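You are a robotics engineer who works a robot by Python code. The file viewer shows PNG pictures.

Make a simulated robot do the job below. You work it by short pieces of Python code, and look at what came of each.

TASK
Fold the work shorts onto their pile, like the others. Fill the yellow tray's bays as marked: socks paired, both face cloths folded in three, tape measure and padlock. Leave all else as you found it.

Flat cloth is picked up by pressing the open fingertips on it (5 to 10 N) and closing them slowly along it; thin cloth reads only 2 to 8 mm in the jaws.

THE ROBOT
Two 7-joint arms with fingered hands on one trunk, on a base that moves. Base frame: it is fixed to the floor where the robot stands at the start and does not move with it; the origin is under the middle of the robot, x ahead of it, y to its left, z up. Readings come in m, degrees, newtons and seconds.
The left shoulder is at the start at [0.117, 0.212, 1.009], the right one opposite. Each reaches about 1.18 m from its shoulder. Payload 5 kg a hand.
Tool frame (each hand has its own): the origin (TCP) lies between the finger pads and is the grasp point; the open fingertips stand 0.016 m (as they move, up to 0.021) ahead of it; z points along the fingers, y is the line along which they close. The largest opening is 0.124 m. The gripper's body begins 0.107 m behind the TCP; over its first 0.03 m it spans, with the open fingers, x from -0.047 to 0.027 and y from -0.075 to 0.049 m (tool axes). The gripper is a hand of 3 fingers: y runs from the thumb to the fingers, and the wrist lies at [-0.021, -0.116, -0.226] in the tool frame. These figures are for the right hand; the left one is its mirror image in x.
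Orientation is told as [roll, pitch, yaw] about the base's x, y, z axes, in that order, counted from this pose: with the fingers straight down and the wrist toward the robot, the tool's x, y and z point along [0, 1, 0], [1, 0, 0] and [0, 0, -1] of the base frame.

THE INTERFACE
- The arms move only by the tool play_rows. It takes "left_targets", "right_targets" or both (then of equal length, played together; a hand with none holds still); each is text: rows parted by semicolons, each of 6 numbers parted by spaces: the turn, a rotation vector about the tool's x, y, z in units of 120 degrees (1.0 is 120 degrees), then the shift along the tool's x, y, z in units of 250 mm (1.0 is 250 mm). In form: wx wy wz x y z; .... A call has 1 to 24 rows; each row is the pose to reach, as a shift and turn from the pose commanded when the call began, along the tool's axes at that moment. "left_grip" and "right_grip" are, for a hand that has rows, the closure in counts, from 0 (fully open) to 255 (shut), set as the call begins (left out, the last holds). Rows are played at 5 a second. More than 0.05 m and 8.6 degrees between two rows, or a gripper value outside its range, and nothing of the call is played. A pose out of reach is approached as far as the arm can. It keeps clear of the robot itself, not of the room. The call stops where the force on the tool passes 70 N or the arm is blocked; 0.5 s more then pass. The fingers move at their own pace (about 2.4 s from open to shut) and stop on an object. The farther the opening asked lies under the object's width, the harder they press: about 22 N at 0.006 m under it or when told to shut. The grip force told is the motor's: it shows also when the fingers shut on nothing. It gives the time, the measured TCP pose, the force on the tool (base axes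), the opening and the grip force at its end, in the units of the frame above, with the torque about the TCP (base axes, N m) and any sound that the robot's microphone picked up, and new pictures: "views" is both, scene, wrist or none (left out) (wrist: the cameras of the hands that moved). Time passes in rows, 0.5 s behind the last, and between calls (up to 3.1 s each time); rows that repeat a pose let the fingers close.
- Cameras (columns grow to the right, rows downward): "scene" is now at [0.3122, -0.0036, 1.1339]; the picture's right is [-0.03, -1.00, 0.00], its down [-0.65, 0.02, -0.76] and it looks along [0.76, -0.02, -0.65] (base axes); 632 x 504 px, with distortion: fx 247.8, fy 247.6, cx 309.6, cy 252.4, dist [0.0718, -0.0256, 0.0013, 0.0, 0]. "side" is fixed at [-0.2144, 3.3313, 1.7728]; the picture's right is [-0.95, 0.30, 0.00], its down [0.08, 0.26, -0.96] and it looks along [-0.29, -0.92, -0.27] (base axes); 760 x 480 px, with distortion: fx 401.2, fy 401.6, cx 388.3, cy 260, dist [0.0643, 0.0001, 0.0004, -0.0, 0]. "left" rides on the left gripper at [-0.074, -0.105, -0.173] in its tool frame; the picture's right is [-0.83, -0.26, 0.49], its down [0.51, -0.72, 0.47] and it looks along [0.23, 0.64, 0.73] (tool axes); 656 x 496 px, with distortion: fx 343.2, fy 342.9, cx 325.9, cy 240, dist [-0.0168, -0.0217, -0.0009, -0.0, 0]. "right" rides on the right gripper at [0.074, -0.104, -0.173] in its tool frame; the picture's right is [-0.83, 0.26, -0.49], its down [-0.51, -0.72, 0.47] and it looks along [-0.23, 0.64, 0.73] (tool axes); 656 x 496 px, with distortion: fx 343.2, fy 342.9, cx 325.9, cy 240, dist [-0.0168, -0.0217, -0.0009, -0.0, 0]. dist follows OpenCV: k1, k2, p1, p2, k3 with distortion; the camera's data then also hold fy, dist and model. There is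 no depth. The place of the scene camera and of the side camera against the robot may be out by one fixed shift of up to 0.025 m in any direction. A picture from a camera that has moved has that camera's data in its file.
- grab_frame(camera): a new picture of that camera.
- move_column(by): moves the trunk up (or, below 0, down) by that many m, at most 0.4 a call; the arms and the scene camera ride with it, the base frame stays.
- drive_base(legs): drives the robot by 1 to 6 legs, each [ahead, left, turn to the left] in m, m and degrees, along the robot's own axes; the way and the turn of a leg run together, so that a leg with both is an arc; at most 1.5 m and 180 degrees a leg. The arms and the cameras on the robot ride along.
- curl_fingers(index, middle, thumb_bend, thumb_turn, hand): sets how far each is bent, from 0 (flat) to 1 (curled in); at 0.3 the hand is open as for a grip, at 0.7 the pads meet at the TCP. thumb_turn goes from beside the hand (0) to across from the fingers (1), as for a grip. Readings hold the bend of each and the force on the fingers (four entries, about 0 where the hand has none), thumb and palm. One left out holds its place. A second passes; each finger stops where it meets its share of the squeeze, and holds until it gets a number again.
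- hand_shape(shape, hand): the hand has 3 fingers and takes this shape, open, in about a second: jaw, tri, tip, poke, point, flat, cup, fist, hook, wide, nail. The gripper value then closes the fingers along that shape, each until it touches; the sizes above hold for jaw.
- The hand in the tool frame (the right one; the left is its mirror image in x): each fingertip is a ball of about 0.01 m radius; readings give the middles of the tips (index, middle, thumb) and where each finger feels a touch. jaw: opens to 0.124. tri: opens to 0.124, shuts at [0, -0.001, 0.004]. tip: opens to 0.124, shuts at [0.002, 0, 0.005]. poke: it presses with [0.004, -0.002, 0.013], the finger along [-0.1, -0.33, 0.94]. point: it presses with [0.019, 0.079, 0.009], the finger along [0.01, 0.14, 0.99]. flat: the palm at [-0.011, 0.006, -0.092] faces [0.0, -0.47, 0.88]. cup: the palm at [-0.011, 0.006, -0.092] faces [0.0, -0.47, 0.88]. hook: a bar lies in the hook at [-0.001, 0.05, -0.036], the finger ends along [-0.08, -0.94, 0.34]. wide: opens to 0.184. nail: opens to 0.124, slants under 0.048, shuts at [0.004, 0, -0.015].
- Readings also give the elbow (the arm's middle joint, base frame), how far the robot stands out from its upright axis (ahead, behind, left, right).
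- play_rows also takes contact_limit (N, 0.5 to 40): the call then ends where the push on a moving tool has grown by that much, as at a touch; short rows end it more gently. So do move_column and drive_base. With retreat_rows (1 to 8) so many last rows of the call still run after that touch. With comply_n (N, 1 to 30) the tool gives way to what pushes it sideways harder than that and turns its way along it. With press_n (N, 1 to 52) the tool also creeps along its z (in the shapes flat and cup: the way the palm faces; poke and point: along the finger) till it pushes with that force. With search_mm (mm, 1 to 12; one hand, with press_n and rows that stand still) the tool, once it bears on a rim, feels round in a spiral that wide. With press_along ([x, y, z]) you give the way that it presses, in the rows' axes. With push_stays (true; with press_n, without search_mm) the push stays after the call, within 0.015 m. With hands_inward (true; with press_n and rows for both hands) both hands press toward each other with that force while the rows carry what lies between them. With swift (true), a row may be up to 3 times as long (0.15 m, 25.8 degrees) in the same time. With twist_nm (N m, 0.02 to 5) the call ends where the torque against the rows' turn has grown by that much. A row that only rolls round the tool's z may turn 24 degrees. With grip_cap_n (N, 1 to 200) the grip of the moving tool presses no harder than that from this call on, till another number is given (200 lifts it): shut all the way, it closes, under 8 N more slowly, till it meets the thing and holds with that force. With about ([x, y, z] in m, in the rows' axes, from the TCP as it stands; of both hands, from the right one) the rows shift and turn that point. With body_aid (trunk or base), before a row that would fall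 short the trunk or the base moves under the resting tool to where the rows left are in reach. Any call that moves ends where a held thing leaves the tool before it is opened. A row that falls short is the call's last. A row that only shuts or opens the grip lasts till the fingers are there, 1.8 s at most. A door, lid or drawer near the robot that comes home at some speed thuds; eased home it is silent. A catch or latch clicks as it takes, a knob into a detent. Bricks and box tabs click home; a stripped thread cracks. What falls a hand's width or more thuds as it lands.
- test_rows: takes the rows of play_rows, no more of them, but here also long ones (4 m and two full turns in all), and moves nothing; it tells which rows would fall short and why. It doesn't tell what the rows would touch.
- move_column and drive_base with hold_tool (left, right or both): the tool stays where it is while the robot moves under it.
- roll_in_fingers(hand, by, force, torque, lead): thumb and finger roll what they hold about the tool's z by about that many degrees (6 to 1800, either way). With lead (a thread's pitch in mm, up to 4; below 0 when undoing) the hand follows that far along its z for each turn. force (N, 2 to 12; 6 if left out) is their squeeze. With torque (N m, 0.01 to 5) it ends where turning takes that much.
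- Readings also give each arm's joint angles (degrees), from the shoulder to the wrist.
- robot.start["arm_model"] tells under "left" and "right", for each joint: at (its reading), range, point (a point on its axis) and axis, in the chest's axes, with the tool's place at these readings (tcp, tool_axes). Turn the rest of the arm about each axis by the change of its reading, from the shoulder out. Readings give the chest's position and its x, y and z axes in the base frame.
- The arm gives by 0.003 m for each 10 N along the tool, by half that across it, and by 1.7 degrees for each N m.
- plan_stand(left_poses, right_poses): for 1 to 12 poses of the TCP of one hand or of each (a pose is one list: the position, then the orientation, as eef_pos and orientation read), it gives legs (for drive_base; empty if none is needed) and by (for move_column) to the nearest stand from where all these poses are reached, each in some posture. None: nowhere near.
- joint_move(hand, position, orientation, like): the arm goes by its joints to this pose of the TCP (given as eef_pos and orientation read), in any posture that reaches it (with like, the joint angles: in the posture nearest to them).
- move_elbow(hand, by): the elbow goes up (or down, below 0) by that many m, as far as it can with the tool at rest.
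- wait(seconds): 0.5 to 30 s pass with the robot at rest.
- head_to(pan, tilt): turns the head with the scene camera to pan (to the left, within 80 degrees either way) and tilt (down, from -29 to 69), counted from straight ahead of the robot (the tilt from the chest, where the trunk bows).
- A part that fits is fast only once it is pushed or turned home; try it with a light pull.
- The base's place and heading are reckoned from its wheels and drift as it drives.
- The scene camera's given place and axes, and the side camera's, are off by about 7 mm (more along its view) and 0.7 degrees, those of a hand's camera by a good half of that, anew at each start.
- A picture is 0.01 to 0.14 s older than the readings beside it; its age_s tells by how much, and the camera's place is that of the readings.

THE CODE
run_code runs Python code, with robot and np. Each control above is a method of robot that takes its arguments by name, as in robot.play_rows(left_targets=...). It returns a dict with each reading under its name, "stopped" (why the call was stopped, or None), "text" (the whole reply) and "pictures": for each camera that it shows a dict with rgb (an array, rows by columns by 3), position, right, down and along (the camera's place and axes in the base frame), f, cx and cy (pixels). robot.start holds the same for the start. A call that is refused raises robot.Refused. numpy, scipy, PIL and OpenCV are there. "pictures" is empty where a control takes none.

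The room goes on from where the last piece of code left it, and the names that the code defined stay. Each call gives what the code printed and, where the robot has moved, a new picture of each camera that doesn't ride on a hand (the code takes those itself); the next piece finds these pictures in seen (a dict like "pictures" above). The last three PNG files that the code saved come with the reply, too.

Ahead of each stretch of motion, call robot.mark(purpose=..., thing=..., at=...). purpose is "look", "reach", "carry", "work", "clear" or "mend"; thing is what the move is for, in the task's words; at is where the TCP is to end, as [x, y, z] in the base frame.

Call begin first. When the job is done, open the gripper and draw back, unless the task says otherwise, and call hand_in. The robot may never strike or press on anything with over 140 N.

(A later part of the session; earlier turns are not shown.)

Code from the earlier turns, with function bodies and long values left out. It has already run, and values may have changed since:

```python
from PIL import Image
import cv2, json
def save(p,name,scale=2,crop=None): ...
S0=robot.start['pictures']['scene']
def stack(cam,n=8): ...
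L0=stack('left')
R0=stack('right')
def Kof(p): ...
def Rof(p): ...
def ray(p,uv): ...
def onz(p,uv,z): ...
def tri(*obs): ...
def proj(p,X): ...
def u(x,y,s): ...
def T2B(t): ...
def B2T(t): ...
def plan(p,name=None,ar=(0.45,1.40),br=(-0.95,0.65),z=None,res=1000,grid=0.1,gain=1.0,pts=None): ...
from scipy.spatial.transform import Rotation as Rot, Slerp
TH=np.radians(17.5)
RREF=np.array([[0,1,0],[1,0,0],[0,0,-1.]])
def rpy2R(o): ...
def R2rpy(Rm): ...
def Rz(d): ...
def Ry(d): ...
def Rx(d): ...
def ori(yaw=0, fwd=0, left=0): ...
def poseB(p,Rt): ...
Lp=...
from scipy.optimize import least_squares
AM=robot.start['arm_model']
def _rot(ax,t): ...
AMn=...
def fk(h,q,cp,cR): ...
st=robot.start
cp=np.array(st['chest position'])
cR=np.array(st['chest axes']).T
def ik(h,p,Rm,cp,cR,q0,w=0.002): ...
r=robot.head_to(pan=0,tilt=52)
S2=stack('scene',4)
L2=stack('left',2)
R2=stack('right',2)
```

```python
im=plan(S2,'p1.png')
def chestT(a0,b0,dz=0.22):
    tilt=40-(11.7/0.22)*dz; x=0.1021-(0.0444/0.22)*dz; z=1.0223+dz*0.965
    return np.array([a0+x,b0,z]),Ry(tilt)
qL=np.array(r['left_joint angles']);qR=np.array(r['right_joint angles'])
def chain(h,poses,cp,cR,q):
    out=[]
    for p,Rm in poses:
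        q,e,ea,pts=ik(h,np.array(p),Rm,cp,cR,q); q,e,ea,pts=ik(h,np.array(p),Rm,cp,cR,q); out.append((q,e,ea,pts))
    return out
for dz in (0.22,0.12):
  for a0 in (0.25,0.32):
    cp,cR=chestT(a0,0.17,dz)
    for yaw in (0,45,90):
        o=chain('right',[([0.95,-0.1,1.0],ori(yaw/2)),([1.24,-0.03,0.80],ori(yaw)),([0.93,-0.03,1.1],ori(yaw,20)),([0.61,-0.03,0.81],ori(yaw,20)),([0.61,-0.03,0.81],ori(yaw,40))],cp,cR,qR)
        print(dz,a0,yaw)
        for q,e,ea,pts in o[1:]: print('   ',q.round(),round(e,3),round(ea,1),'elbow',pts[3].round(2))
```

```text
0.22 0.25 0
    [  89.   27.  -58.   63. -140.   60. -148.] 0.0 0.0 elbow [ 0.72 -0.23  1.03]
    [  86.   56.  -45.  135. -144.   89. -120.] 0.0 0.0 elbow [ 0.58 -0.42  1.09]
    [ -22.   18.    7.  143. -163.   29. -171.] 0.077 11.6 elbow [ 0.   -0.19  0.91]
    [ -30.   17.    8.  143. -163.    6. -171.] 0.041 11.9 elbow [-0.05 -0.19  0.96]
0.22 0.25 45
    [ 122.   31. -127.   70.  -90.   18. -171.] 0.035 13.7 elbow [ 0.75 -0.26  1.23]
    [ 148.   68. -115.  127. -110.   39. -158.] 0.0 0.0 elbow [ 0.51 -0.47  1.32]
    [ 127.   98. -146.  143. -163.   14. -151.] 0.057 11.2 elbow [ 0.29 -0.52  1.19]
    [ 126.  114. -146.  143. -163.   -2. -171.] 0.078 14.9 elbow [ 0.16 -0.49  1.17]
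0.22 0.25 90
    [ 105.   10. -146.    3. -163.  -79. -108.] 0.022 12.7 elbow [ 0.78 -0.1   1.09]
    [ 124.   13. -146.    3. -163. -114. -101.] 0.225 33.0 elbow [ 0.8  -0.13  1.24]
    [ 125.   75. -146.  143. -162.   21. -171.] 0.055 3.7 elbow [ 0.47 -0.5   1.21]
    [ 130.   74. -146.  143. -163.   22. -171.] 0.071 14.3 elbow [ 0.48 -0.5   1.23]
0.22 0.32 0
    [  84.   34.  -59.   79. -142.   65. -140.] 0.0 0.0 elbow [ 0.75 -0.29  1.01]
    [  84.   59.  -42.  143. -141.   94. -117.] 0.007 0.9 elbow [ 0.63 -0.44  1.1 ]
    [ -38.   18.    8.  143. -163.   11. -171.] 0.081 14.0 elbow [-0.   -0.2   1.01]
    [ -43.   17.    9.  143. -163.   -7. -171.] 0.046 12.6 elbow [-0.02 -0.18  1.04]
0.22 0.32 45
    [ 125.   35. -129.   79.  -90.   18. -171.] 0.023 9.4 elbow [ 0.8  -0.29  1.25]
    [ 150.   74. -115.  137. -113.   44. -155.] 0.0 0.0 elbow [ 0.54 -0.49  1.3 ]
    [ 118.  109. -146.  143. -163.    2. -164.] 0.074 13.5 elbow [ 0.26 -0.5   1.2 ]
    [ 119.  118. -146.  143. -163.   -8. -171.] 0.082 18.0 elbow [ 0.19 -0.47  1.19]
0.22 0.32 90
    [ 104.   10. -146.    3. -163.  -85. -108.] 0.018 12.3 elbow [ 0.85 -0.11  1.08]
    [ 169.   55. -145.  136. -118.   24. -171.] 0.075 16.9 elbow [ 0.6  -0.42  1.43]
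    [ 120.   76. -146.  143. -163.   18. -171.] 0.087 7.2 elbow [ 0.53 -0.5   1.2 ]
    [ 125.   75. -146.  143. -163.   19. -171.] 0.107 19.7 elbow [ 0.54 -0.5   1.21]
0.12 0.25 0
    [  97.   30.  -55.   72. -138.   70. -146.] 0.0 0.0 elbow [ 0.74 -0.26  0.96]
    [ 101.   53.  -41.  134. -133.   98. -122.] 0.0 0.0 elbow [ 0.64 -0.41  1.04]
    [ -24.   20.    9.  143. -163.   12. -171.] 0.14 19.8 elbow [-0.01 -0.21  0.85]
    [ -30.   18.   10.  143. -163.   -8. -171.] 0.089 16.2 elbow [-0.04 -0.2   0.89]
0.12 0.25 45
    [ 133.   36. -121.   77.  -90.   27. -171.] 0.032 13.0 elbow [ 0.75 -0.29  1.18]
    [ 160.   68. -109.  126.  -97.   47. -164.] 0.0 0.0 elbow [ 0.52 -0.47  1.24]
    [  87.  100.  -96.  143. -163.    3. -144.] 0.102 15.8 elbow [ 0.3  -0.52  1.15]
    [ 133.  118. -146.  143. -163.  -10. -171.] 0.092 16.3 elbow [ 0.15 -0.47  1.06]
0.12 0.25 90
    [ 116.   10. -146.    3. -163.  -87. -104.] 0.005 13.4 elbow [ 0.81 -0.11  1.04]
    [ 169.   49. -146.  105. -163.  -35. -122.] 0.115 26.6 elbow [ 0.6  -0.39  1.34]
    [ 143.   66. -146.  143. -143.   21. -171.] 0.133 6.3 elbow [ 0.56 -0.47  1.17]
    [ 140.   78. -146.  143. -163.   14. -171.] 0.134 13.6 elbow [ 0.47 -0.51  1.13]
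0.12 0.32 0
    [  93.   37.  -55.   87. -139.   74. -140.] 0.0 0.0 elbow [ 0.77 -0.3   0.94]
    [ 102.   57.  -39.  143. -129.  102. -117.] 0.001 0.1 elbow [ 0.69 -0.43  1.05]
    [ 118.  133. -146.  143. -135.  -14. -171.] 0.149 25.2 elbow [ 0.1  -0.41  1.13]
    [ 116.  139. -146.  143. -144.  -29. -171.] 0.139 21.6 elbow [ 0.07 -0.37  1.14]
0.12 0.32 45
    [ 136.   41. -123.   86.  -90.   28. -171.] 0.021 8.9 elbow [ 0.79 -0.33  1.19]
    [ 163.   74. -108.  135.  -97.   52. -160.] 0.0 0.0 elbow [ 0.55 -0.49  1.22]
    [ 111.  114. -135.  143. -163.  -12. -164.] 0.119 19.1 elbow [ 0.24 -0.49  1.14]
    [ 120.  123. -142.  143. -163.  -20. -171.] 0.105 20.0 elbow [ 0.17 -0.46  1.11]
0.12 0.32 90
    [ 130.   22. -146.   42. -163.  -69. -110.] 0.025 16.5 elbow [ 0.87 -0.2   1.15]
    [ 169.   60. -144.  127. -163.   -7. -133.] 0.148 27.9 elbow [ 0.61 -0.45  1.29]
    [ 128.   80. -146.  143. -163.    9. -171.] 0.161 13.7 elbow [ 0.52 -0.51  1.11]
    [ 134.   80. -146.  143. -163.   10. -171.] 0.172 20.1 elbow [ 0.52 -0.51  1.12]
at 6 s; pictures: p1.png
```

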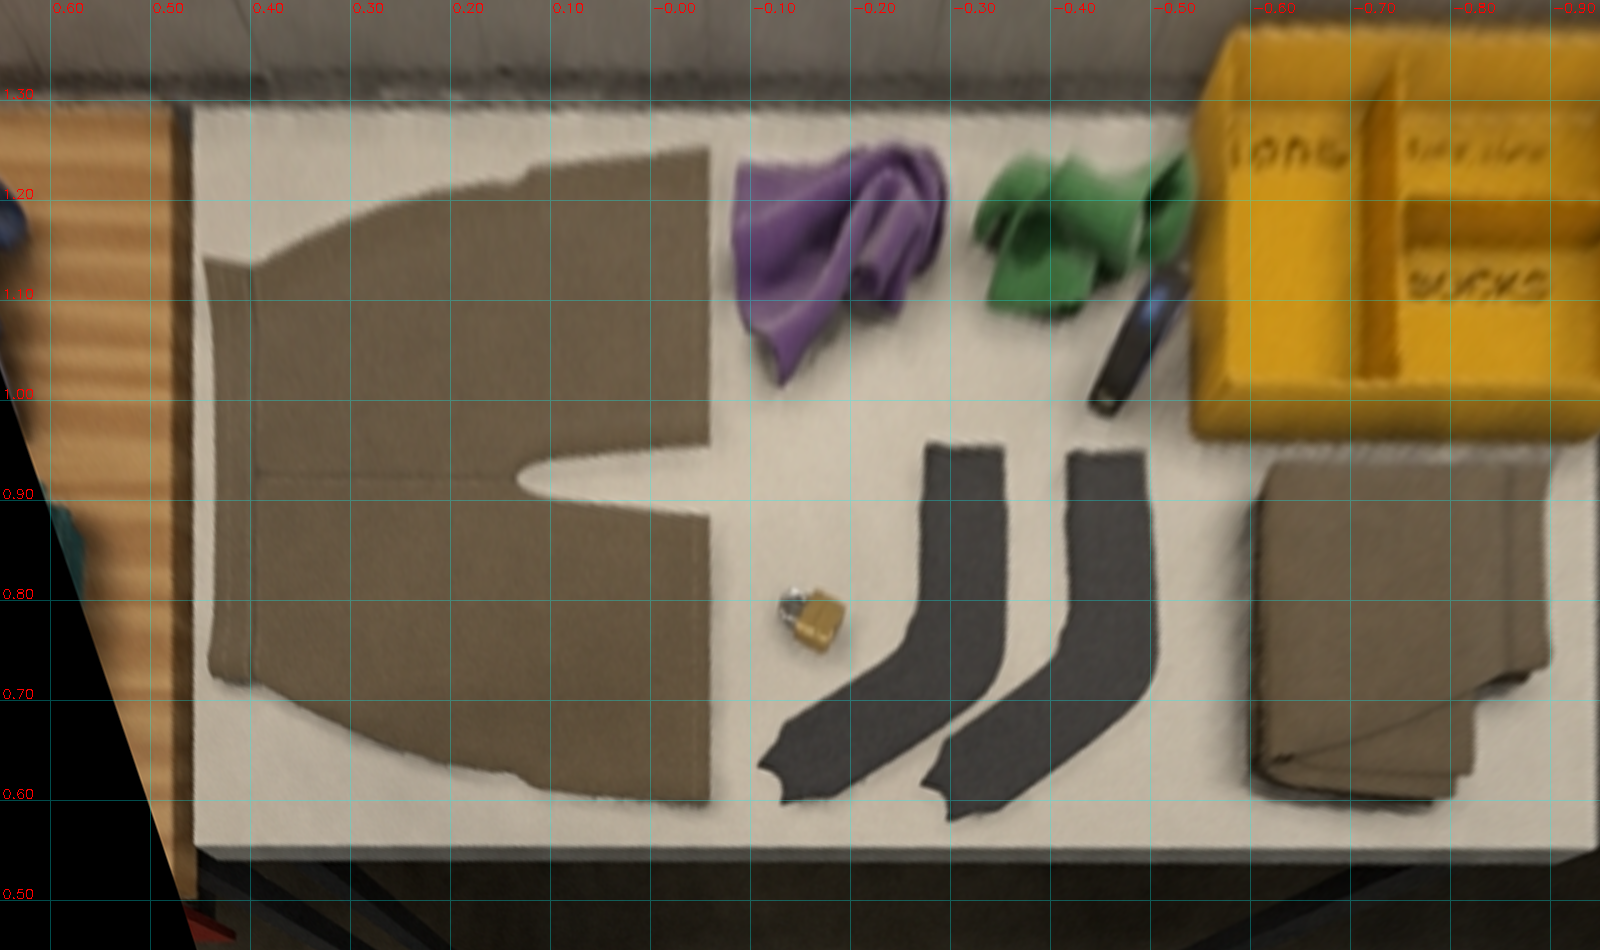

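```python
qR2=np.array([95.4,50.7,-25.1,120.6,64.4,-110,43.4])
cp,cR=chestT(0,0); print(fk('right',qR2,cp,cR)[0],R2rpy(fk('right',qR2,cp,cR)[1]))
for dz in (0.22,0.30):
  for a0 in (0.2,0.28):
    cp,cR=chestT(a0,0.17,dz)
    for yaw in (0,45,90):
        o=chain('right',[([0.95,-0.1,1.0],ori(yaw/2)),([1.24,-0.03,0.80],ori(yaw)),([0.93,-0.03,1.1],ori(yaw,20)),([0.61,-0.03,0.81],ori(yaw,0)),([0.61,-0.03,0.81],ori(yaw,20)),([0.61,-0.03,0.81],ori(yaw,40))],cp,cR,qR2)
        print(dz,a0,yaw)
        for q,e,ea,pts in o[1:]: print('   ',q.round(),round(e,3),round(ea,1),'elbow',pts[3].round(2))
```

```text
[ 0.6559 -0.2795  1.2461] [ 2.4724 -4.051   1.9981]
0.22 0.2 0
    [ 90.  18. -48.  47.  36. -58.  21.] 0.0 0.0 elbow [ 0.7  -0.16  1.03]
    [ 78.  45. -33. 128.  31. -92.  48.] 0.0 0.0 elbow [ 0.56 -0.37  1.02]
    [ 27.  52. -28. 143.  20. -85.  53.] 0.061 5.3 elbow [ 0.3  -0.41  0.91]
    [ -6.  39. -16. 143. -23. -50.  53.] 0.069 4.9 elbow [ 0.09 -0.33  0.89]
    [-20.  23.  -9. 143. -53. -25.  64.] 0.02 2.6 elbow [-0.03 -0.22  0.9 ]
0.22 0.2 45
    [102.   8. -32.   9.  64. -59. -59.] 0.001 0.1 elbow [ 0.74 -0.09  1.12]
    [ 70.  34. -13. 120.  55. -90. -10.] 0.0 0.0 elbow [ 0.57 -0.3   0.95]
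    [ 13.  34.   3. 143.  51. -84. -14.] 0.015 2.0 elbow [ 0.2  -0.31  0.83]
    [ -1.  20.  12. 143.  50. -65. -42.] 0.038 4.4 elbow [ 0.09 -0.21  0.82]
    [-14.   8.  14. 143.  62. -42. -76.] 0.023 3.0 elbow [-0.02 -0.12  0.85]
0.22 0.2 90
    [103.   9. -42.   9.  80. -77. -99.] 0.052 8.3 elbow [ 0.74 -0.09  1.13]
    [ 86.  45. -32. 106.  88. -88. -49.] 0.0 0.0 elbow [ 0.59 -0.37  1.06]
    [ 49.  73. -44. 135.  87. -57. -42.] 0.0 0.0 elbow [ 0.36 -0.49  1.08]
    [ 39.  80. -43. 143.  64. -38. -40.] 0.004 0.6 elbow [ 0.32 -0.51  1.13]
    [ -5.  69.  -6. 143.  51. -28. -57.] 0.026 3.3 elbow [ 0.21 -0.49  1.06]
0.22 0.28 0
    [ 82.  27. -47.  70.  33. -66.  31.] 0.0 0.0 elbow [ 0.72 -0.23  0.98]
    [ 75.  50. -32. 139.  33. -97.  54.] 0.0 0.0 elbow [ 0.61 -0.4   1.03]
    [  8.  44. -13. 143.  19. -78.  41.] 0.113 8.9 elbow [ 0.27 -0.37  0.89]
    [-27. -13.  10. 143.  41. -27. -42.] 0.081 9.9 elbow [-0.01  0.06  0.93]
    [-35.   5.  -0. 143.  67.   4. -64.] 0.027 4.1 elbow [-0.06 -0.08  0.98]
0.22 0.28 45
    [ 84.  24. -39.  56.  64. -66. -34.] 0.0 0.0 elbow [ 0.74 -0.21  1.  ]
    [ 68.  49. -18. 131.  62. -82.   2.] 0.0 0.0 elbow [ 0.59 -0.4   1.  ]
    [  0.  39.   8. 143.  59. -74. -18.] 0.054 7.6 elbow [ 0.21 -0.35  0.88]
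    [-16.  16.  19. 143.  65. -56. -59.] 0.065 8.7 elbow [ 0.06 -0.18  0.88]
    [ -27.    2.   19.  143.   84.  -41. -101.] 0.037 5.4 elbow [-0.02 -0.07  0.93]
0.22 0.28 90
    [102.   9. -36.   9.  75. -84. -98.] 0.006 1.0 elbow [ 0.82 -0.1   1.12]
    [ 75.  42. -17. 118.  85. -97. -43.] 0.0 0.0 elbow [ 0.64 -0.35  1.  ]
    [ 11.  43.   2. 143.  76. -89. -48.] 0.007 1.0 elbow [ 0.29 -0.37  0.88]
    [ -1.  38.  11. 143.  73. -77. -71.] 0.041 6.0 elbow [ 0.2  -0.34  0.89]
    [ -17.   25.   18.  143.   75.  -60. -106.] 0.053 7.5 elbow [ 0.07 -0.25  0.9 ]
0.3 0.2 0
    [ 87.  11. -48.  29.  37. -46.  15.] 0.0 0.0 elbow [ 0.69 -0.11  1.11]
    [ 63.  43. -31. 126.  23. -86.  45.] 0.0 0.0 elbow [ 0.51 -0.35  1.04]
    [ 21.  58. -40. 143.   5. -77.  65.] 0.005 0.2 elbow [ 0.27 -0.43  1.03]
    [  8.  58. -42. 143. -30. -66.  77.] 0.001 0.0 elbow [ 0.21 -0.44  1.04]
    [  2.  57. -46. 136. -65. -62.  96.] 0.0 0.0 elbow [ 0.18 -0.43  1.03]
0.3 0.2 45
    [ 94.   8. -41.   9.  75. -51. -62.] 0.023 3.2 elbow [ 0.72 -0.08  1.16]
    [ 61.  42. -21. 118.  55. -75.  -8.] 0.0 0.0 elbow [ 0.51 -0.35  1.03]
    [  7.  51. -13. 138.  43. -61.  -2.] 0.0 0.0 elbow [ 0.2  -0.41  1.  ]
    [ -9.  46.  -7. 141.  26. -41. -10.] 0.0 0.0 elbow [ 0.11 -0.38  1.  ]
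    [-19.  38.  -5. 137.  14. -16. -19.] 0.0 0.0 elbow [ 0.03 -0.33  1.  ]
0.3 0.2 90
    [  96.    9.  -56.    9.   94.  -69. -101.] 0.073 11.2 elbow [ 0.72 -0.09  1.17]
    [ 86.  53. -51. 104.  93. -71. -53.] 0.0 0.0 elbow [ 0.54 -0.41  1.18]
    [ 57.  71. -66. 128.  84. -47. -46.] 0.0 0.0 elbow [ 0.37 -0.48  1.16]
    [ 48.  77. -65. 136.  56. -32. -38.] 0.0 0.0 elbow [ 0.33 -0.5   1.18]
    [ 19.  76. -46. 139.  12. -22. -20.] 0.0 0.0 elbow [ 0.27 -0.5   1.16]
0.3 0.28 0
    [ 76.  23. -49.  60.  32. -57.  29.] 0.0 0.0 elbow [ 0.71 -0.21  1.05]
    [ 62.  51. -34. 137.  25. -88.  54.] 0.0 0.0 elbow [ 0.56 -0.4   1.07]
    [  5.  56. -34. 143.  -4. -71.  64.] 0.051 1.4 elbow [ 0.28 -0.43  1.02]
    [-13.  53. -32. 143. -46. -58.  79.] 0.024 2.3 elbow [ 0.18 -0.41  1.04]
    [-17.  53. -36. 138. -78. -57.  99.] 0.0 0.0 elbow [ 0.16 -0.41  1.05]
0.3 0.28 45
    [ 80.  19. -39.  43.  66. -59. -43.] 0.0 0.0 elbow [ 0.73 -0.18  1.07]
    [ 53.  45. -15. 130.  55. -78.  -4.] 0.0 0.0 elbow [ 0.54 -0.37  1.02]
    [ -9.  43.  -2. 143.  42. -62. -12.] 0.011 1.2 elbow [ 0.18 -0.37  0.99]
    [-24.  31.   4. 143.  38. -39. -35.] 0.015 1.6 elbow [ 0.06 -0.29  1.  ]
    [-33.  32.   0. 140.  32. -10. -45.] 0.0 0.0 elbow [ 0.02 -0.29  1.05]
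0.3 0.28 90
    [  94.    9.  -42.    9.   81.  -77. -101.] 0.027 4.2 elbow [ 0.8  -0.09  1.16]
    [ 68.  50. -27. 117.  85. -83. -48.] 0.0 0.0 elbow [ 0.59 -0.4   1.09]
    [ 28.  73. -41. 136.  76. -49. -44.] 0.0 0.0 elbow [ 0.38 -0.49  1.14]
    [ 13.  78. -37. 143.  45. -32. -36.] 0.0 0.0 elbow [ 0.34 -0.51  1.18]
    [-21.  66. -11. 143.  23. -22. -45.] 0.006 0.7 elbow [ 0.22 -0.48  1.14]
at 6 s; pictures: none, as the robot has not moved
```

```python
SD=robot.start['pictures']['side']
print('beige',B2T(onz(SD,(143,351),0.785)),'orange',B2T(onz(SD,(75,360),0.785)))
robot.mark(purpose="reach",thing="work shorts",at=list(T2B([0.9,0.46,1.24])))
th=np.radians(17.6); V=np.array([[np.sin(th),-(1-np.cos(th))],[1-np.cos(th),np.sin(th)]])/th
tgt=T2B([0.27,0.16,0])[:2]; v=np.linalg.solve(V,tgt); print(tgt,v)
r=robot.drive_base(legs=[[float(v[0]),float(v[1]),17.6]]); print(r['text'])
S3=stack('scene',4);L3=stack('left',2);R3=stack('right',2)
plan(S3,'p1.png');plan(L3,'p2.png');plan(R3,'p3.png')
```

```text
beige [0.7307 1.0397 0.785 ] orange [0.9877 0.9503 0.785 ]
[0.2094 0.2338] [0.2436 0.1998]
clock: 8.4
left_eef_pos: [0.731, 0.719, 1.2354]
left_orientation: [0.1, -0.1, 18.7]
left_contact_force: [0.3, 0.6, -0.1]
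left_ft_torque: [-0.07, 0.04, -0.03]
left_width: 0.1238
left_finger_force: 0.0
left_shape: jaw
left_bend: [0.3, 0.3, 0.3, 0.97]
left_finger forces: [0.0, 0.0, 0.0, 0.1, 0.0, 0.0]
left_fingertips: [[-0.0091, 0.0701, 0.0042], [0.0161, 0.0714, 0.0052], [-0.0002, -0.072, 0.002]]
left_joint angles: [95.5, 50.6, -25.1, 120.6, 64.5, -115.3, 43.5]
left_elbow: [0.3909, 0.8939, 1.133]
right_eef_pos: [0.9056, 0.1486, 1.2124]
right_orientation: [0.2, 0.1, 18.6]
right_contact_force: [0.3, 0.9, 0.1]
right_ft_torque: [-0.12, 0.04, -0.02]
right_width: 0.1238
right_finger_force: 0.1
right_shape: jaw
right_bend: [0.3, 0.3, 0.3, 0.97]
right_finger forces: [0.0, 0.1, 0.1, 0.1, 0.0, 0.0]
right_fingertips: [[0.0084, 0.0704, 0.0048], [-0.0166, 0.0722, 0.0046], [0.0001, -0.0722, 0.0014]]
right_joint angles: [99.8, 61.9, -36.5, 124.0, -108.4, 103.4, -131.5]
right_elbow: [0.7131, -0.2591, 1.175]
trunk travel left (down, up): [-0.42, 0.143]
robot x, y, heading: [0.2129, 0.2329, 18.5]
stands out: [0.74, 0.26, 0.67, 0.72]
chest position: [0.2709, 0.2534, 1.2344]
chest axes: [[0.834, 0.2795, -0.4756], [-0.3189, 0.9478, -0.0023], [0.4502, 0.1536, 0.8796]]
head pan, tilt: [0.0, 52.0]
at 8 s; pictures: scene, side, p1.png, p2.png, p3.png
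```

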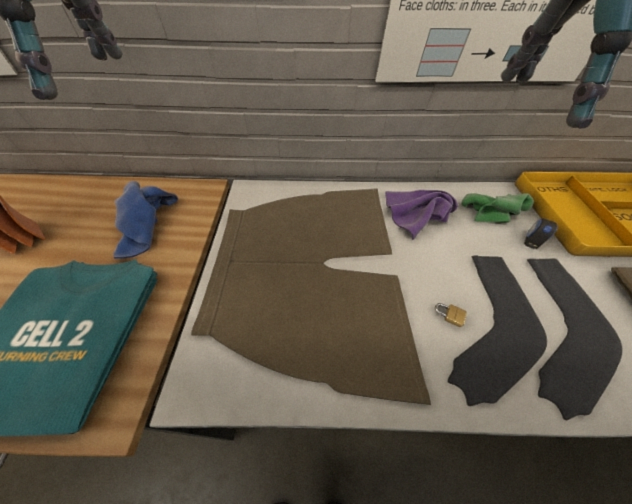

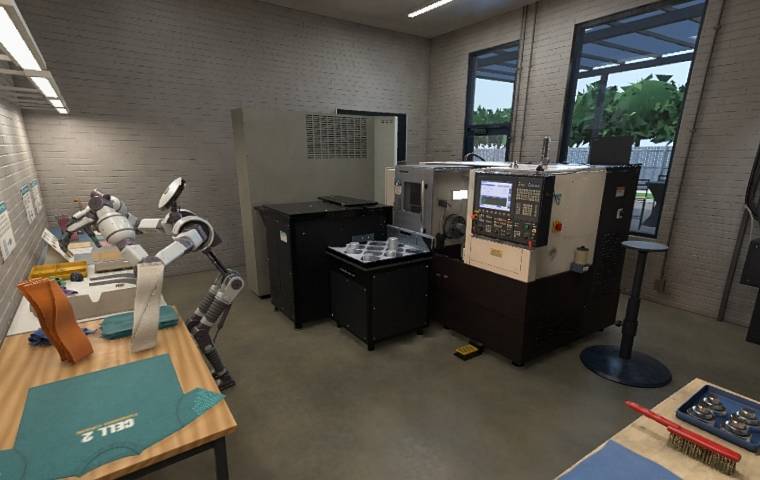

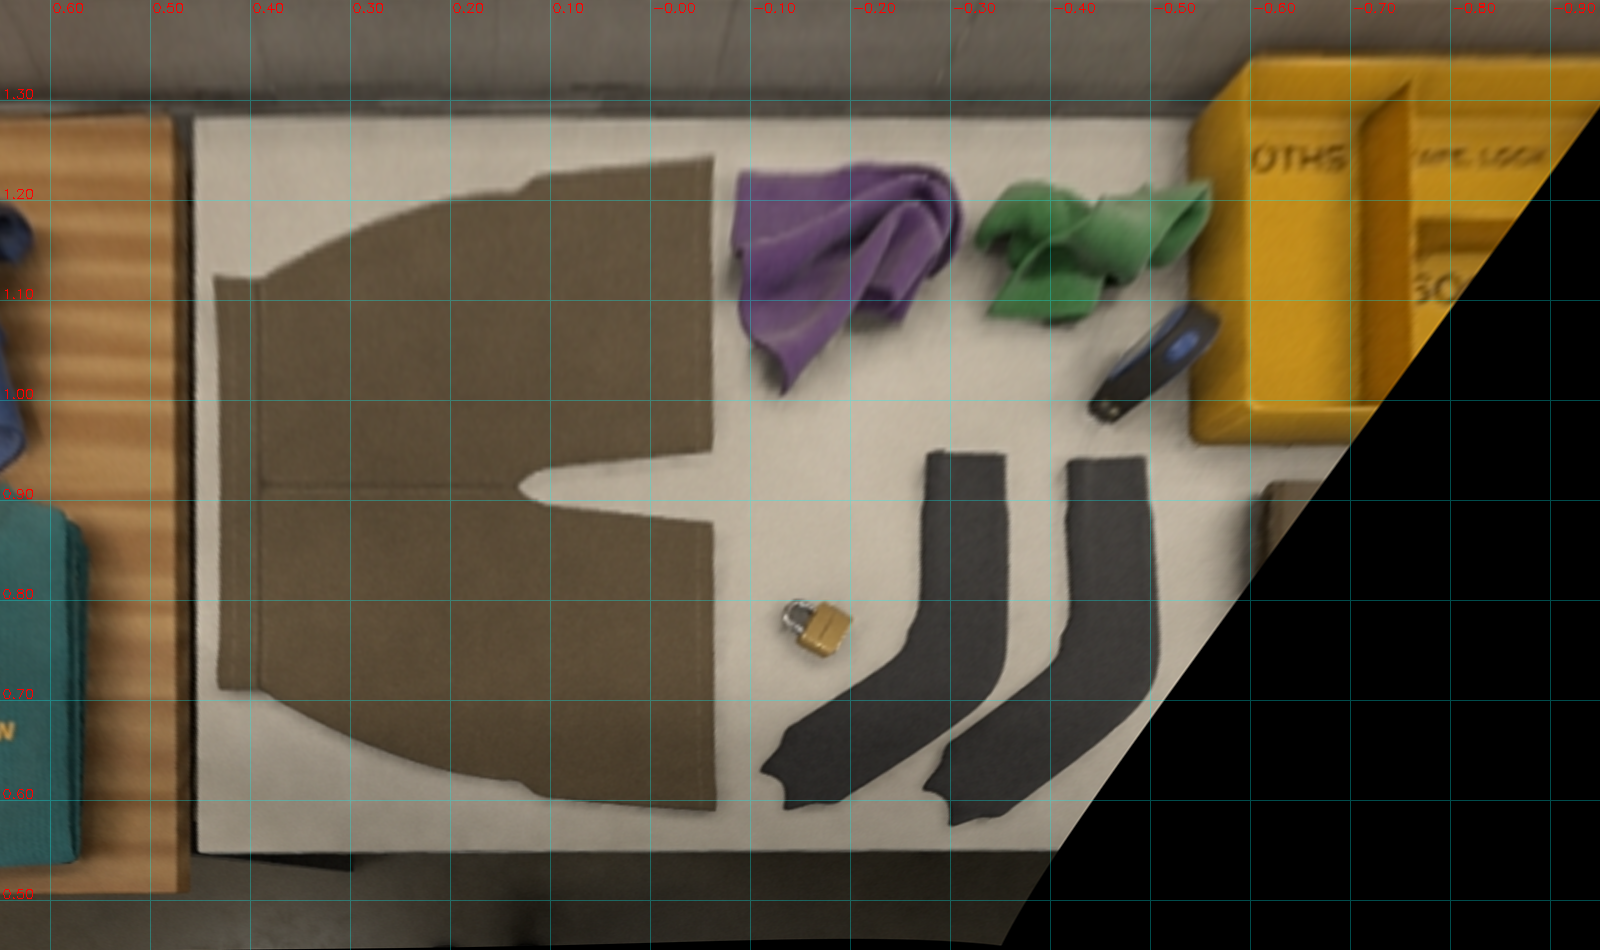

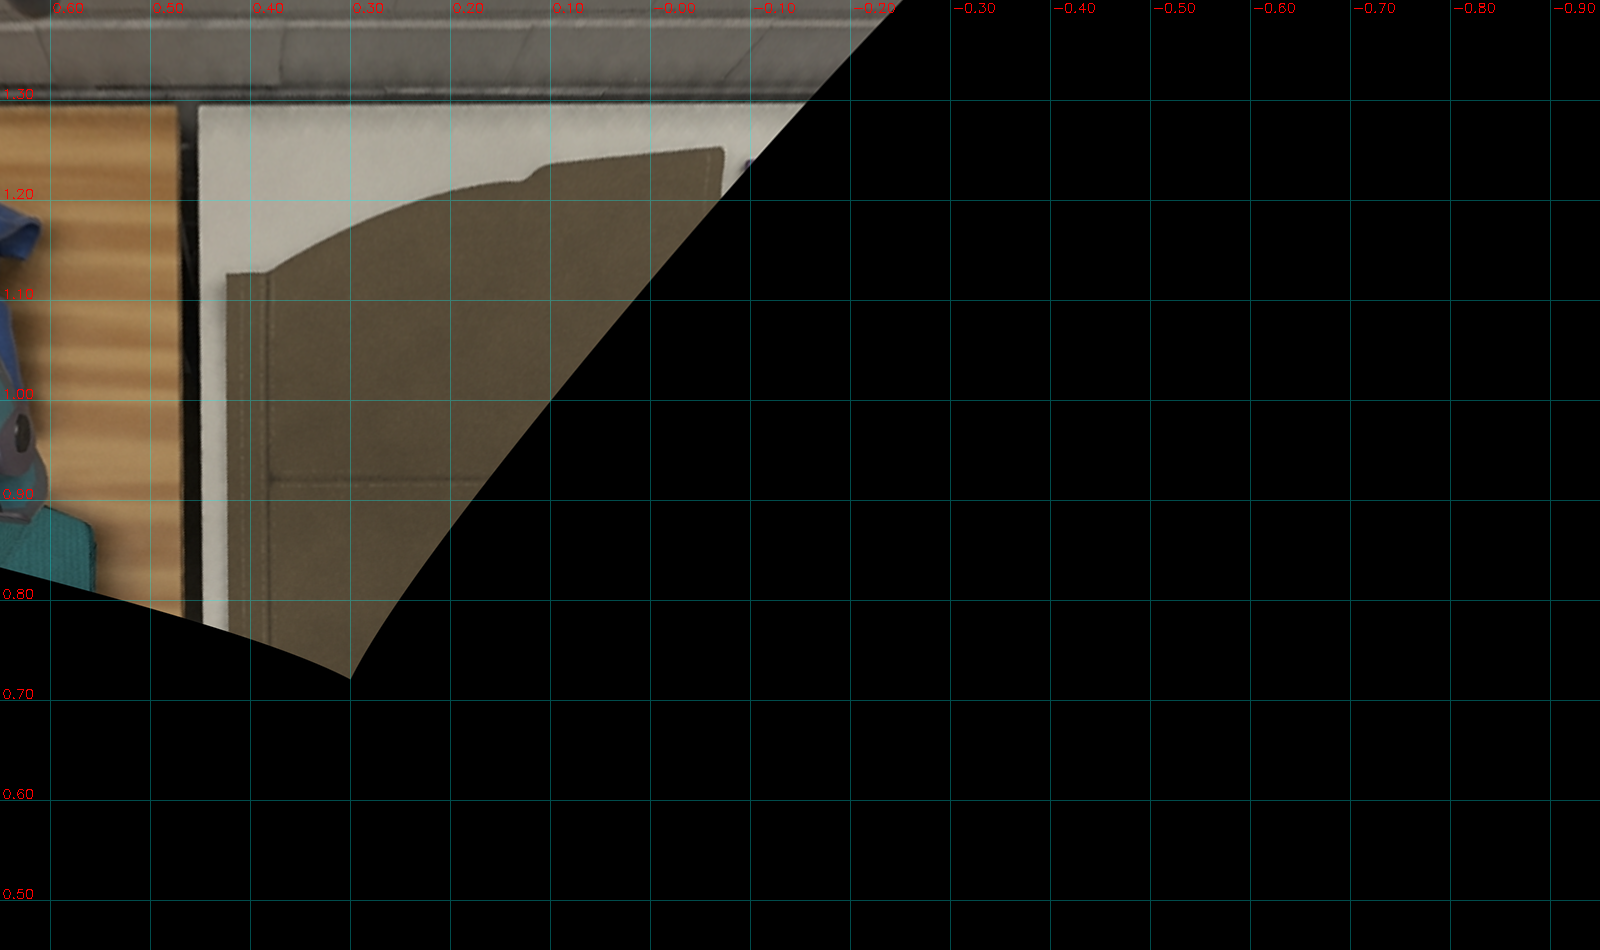

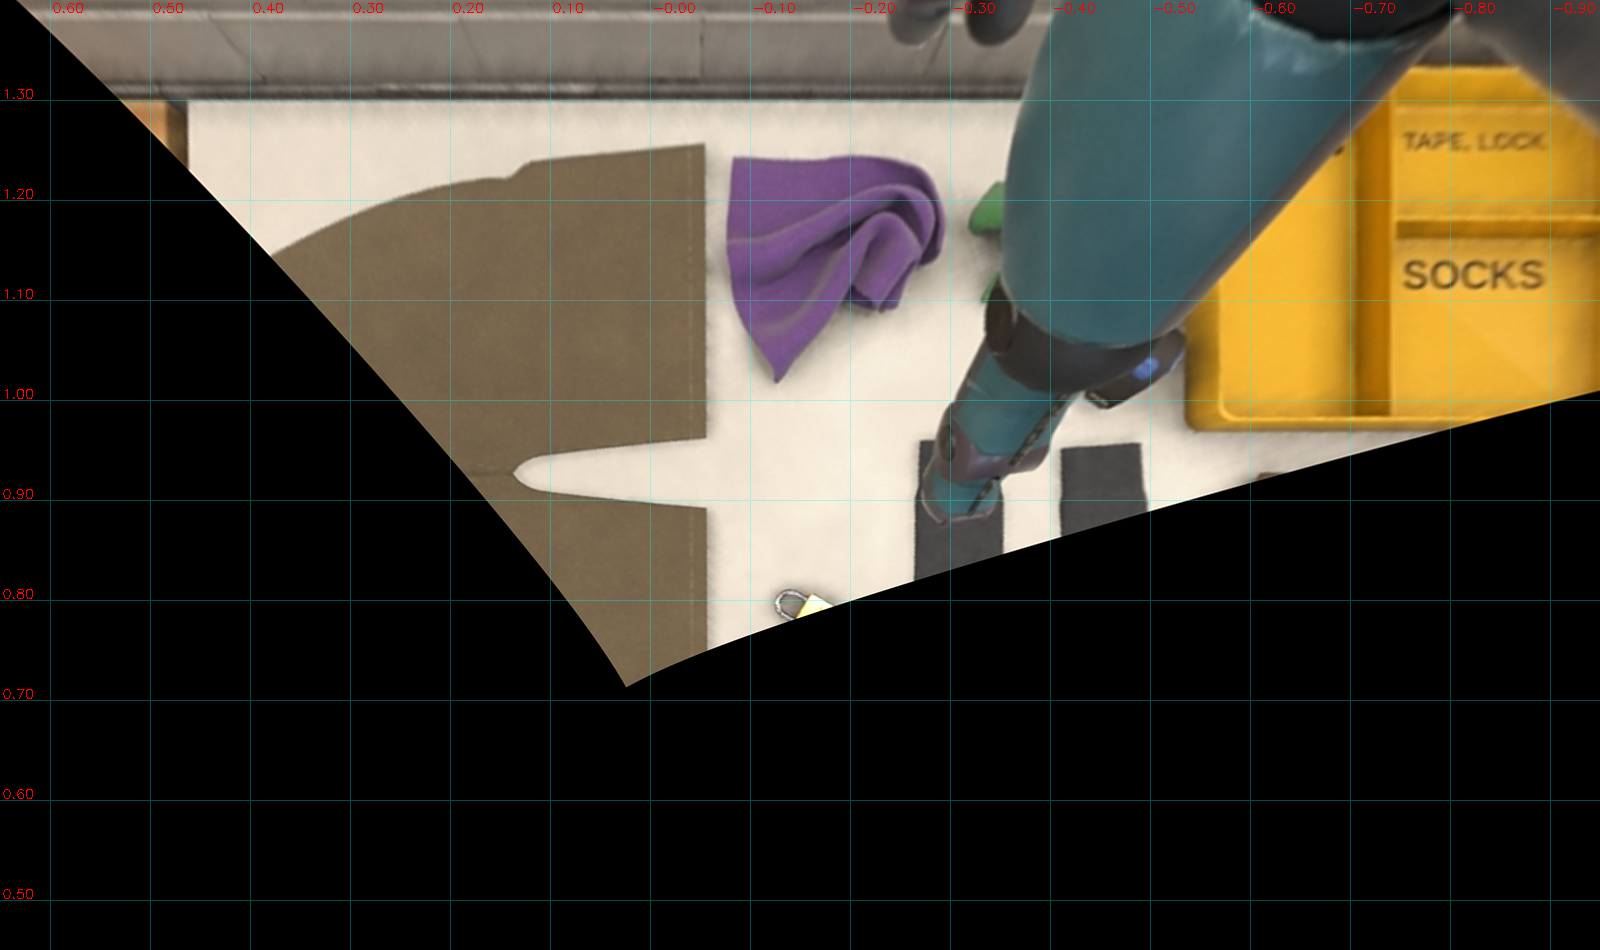

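```python
def px2B(x,y,th,z=0.785):
    a=1.40-y/1000;b=0.65-x/1000;c,s=np.cos(np.radians(th)),np.sin(np.radians(th)); return np.array([c*a-s*b,s*a+c*b,z])
OBS={
'S0':(S0,'s',0,17,dict(hn=(705,804),hi=(701,511),h2i=(701,436),h2o=(697,124),c1L=(919,428),c1R=(999,434),c2L=(1063,436),c2R=(1142,438),t1a=(751,763),t1b=(777,802),t2a=(917,778),t2b=(945,818),cr=(504,472))),
'L0':(L0,'l',0,17,dict(hn=(716,800),hi=(712,504),h2i=(710,430),h2o=(708,121),c1L=(930,427),c1R=(1011,430),c2L=(1075,435),t1a=(761,758),cr=(511,469))),
'R0':(R0,'r',0,17,dict(c1L=(908,414),c1R=(992,422),c2L=(1053,422),c2R=(1136,421),t2a=(909,767),t2b=(936,804))),
'L2':(L2,'l',0,17.5,dict(hn=(717,800),hi=(716,508),h2i=(716,437),h2o=(715,138),c1L=(932,437),c1R=(1012,439),c2L=(1074,445),c2R=(1153,441),t1a=(763,760),t1b=(787,798),cr=(520,473))),
'R2':(R2,'r',0,17.5,dict(h2i=(704,429),h2o=(702,128),c1L=(918,428),c1R=(1000,432),c2L=(1061,436),c2R=(1142,434),t2a=(916,769),t2b=(942,807))),
'S2':(S2,'s',0,17.5,dict(hn=(710,805),hi=(710,516),h2i=(710,444),h2o=(710,147),c1L=(926,443),c1R=(1004,447),c2L=(1067,452),c2R=(1146,450),t1a=(757,766),t1b=(780,804),t2a=(920,783),t2b=(947,821),cr=(516,479),TFL=(194,846))),
'S3':(S3,'s',1,17.5,dict(hn=(716,810),hi=(713,523),h2i=(713,451),h2o=(714,155),c1L=(926,451),c1R=(1006,455),c2L=(1067,460),c2R=(1146,457),t1a=(760,771),t1b=(784,809),t2a=(923,788),t2b=(949,826),cr=(518,487),TFL=(197,852),TBL=(195,117),wb=(262,277),wc=(261,486))),
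'L3':(L3,'l',1,17.5,dict(h2o=(724,147),TBL=(198,106),wb=(267,272),wc=(269,480))),
'R3':(R3,'r',1,17.5,dict(hi=(707,508),h2i=(706,438),h2o=(705,143),c2L=(1061,447),c2R=(1141,443),cr=(513,473))),
}
names=sorted({k for o in OBS.values() for k in o[4]})
def corr(p,d,od=None):
    q=dict(p); Rm=Rof(p); q['position']=np.array(p['position'])+Rm.T@d[:3]; Rn=Rot.from_rotvec(d[3:]).as_matrix()@Rm
    if od is not None:
        Rr=Rz(np.degrees(od[2])); c=np.array([0.21,0.23,0]); q['position']=Rr@(q['position']-c)+c+np.array([od[0],od[1],0]); Rn=Rn@Rr.T
    q['right'],q['down'],q['along']=Rn; return q
UV={n:{k:proj(o[0],px2B(*v,o[3]))[0] for k,v in o[4].items()} for n,o in OBS.items()}
P0=np.array([np.mean([px2B(*o[4][k],o[3])[:2] for o in OBS.values() if k in o[4]],0) for k in names])
def resid(x,zp=None):
    D=dict(s=x[:6],l=x[6:12],r=x[12:18]); od=x[18:21]; z=x[21]; P=x[22:].reshape(-1,2); out=[]
    for n,o in OBS.items():
        q=corr(o[0],D[o[1]],-od if o[2]==0 else None)
        for k,uv in UV[n].items(): out+=list((proj(q,np.r_[P[names.index(k)],z-(0.003 if k[0]=='T' else 0)])[0]-uv)/0.6)
    out+=list(x[:3]/0.010)+list(x[3:6]/np.radians(0.6))
    for i in (6,12): out+=list(x[i:i+3]/0.004)+list(x[i+3:i+6]/np.radians(0.4))
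    out+=list(od/np.array([0.005,0.005,0.01]))
    if zp: out.append((z-zp)/0.001)
    return np.array(out)
sol=least_squares(resid,np.r_[np.zeros(21),0.788,P0.ravel()],x_scale=0.01)
x=sol.x; print(np.sqrt(np.mean(sol.fun**2)),'\n',x[:18].reshape(3,6),x[18:22]); print(np.sqrt(np.diag(np.linalg.inv(sol.jac.T@sol.jac)))[:24])
for k,pp in zip(names,x[22:].reshape(-1,2)): print(k,B2T(np.r_[pp,0])[:2])
CAL=dict(scene=x[:6],left=x[6:12],right=x[12:18]); OD0=-x[18:21]
print('poster',B2T(tri((corr(S0,CAL['scene'],OD0),u(387,126,2.5)),(corr(S3,CAL['scene']),(376,81)),(corr(L0,CAL['left'],OD0),u(315,25,2)))[0]))
# fingertips in hand cams
def tipsimg(p,h,r,name):
    Rm=rpy2R(r[h+'_orientation']); X=np.array(r[h+'_eef_pos'])+np.array(r[h+'_fingertips'])@Rm.T
    im=cv2.resize(p['rgb'],None,fx=2,fy=2,interpolation=cv2.INTER_CUBIC)
    for q,c in ((p,(255,0,0)),(corr(p,CAL[h]),(0,255,0))):
        for Xi,uv in zip(X,proj(q,X)):
            d=np.linalg.norm(Xi-q['position']); cv2.circle(im,(int(uv[0]*2+.5),int(uv[1]*2+.5)),int(0.01/d*343*2),c,1)
    Image.fromarray(im).save(name)
tipsimg(L3,'left',r,'l.png');tipsimg(R3,'right',r,'r.png')
```

```text
0.6858348143693406 
 [[-0.0026 -0.0107  0.0028  0.0039 -0.005   0.0007]
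 [ 0.0022  0.0032 -0.0005  0.0005 -0.0067 -0.0023]
 [ 0.0001  0.0028 -0.0069  0.0104  0.0014  0.0022]] [-0.0011 -0.0054 -0.0003  0.8033]
[0.0029 0.003  0.0025 0.0019 0.0019 0.0024 0.0028 0.0027 0.0022 0.002  0.002  0.0025 0.0028 0.0028 0.0022 0.0021 0.002  0.0022 0.0014 0.0019 0.0016 0.0026
 0.0031 0.0033]
TBL [1.2728 0.4457]
TFL [0.5564 0.4456]
c1L [ 0.9457 -0.2668]
c1R [ 0.9418 -0.3448]
c2L [ 0.9368 -0.4044]
c2R [ 0.9397 -0.4823]
cr [0.9115 0.1297]
h2i [ 0.9452 -0.0587]
h2o [ 1.2308 -0.06  ]
hi [ 0.8766 -0.0592]
hn [ 0.5953 -0.0596]
t1a [ 0.6342 -0.1035]
t1b [ 0.5966 -0.127 ]
t2a [ 0.6159 -0.2627]
t2b [ 0.5793 -0.2883]
wb [1.1114 0.3796]
wc [0.9104 0.3793]
poster [1.2825 0.0047 1.0991]
at 8 s; pictures: l.png, r.png
```

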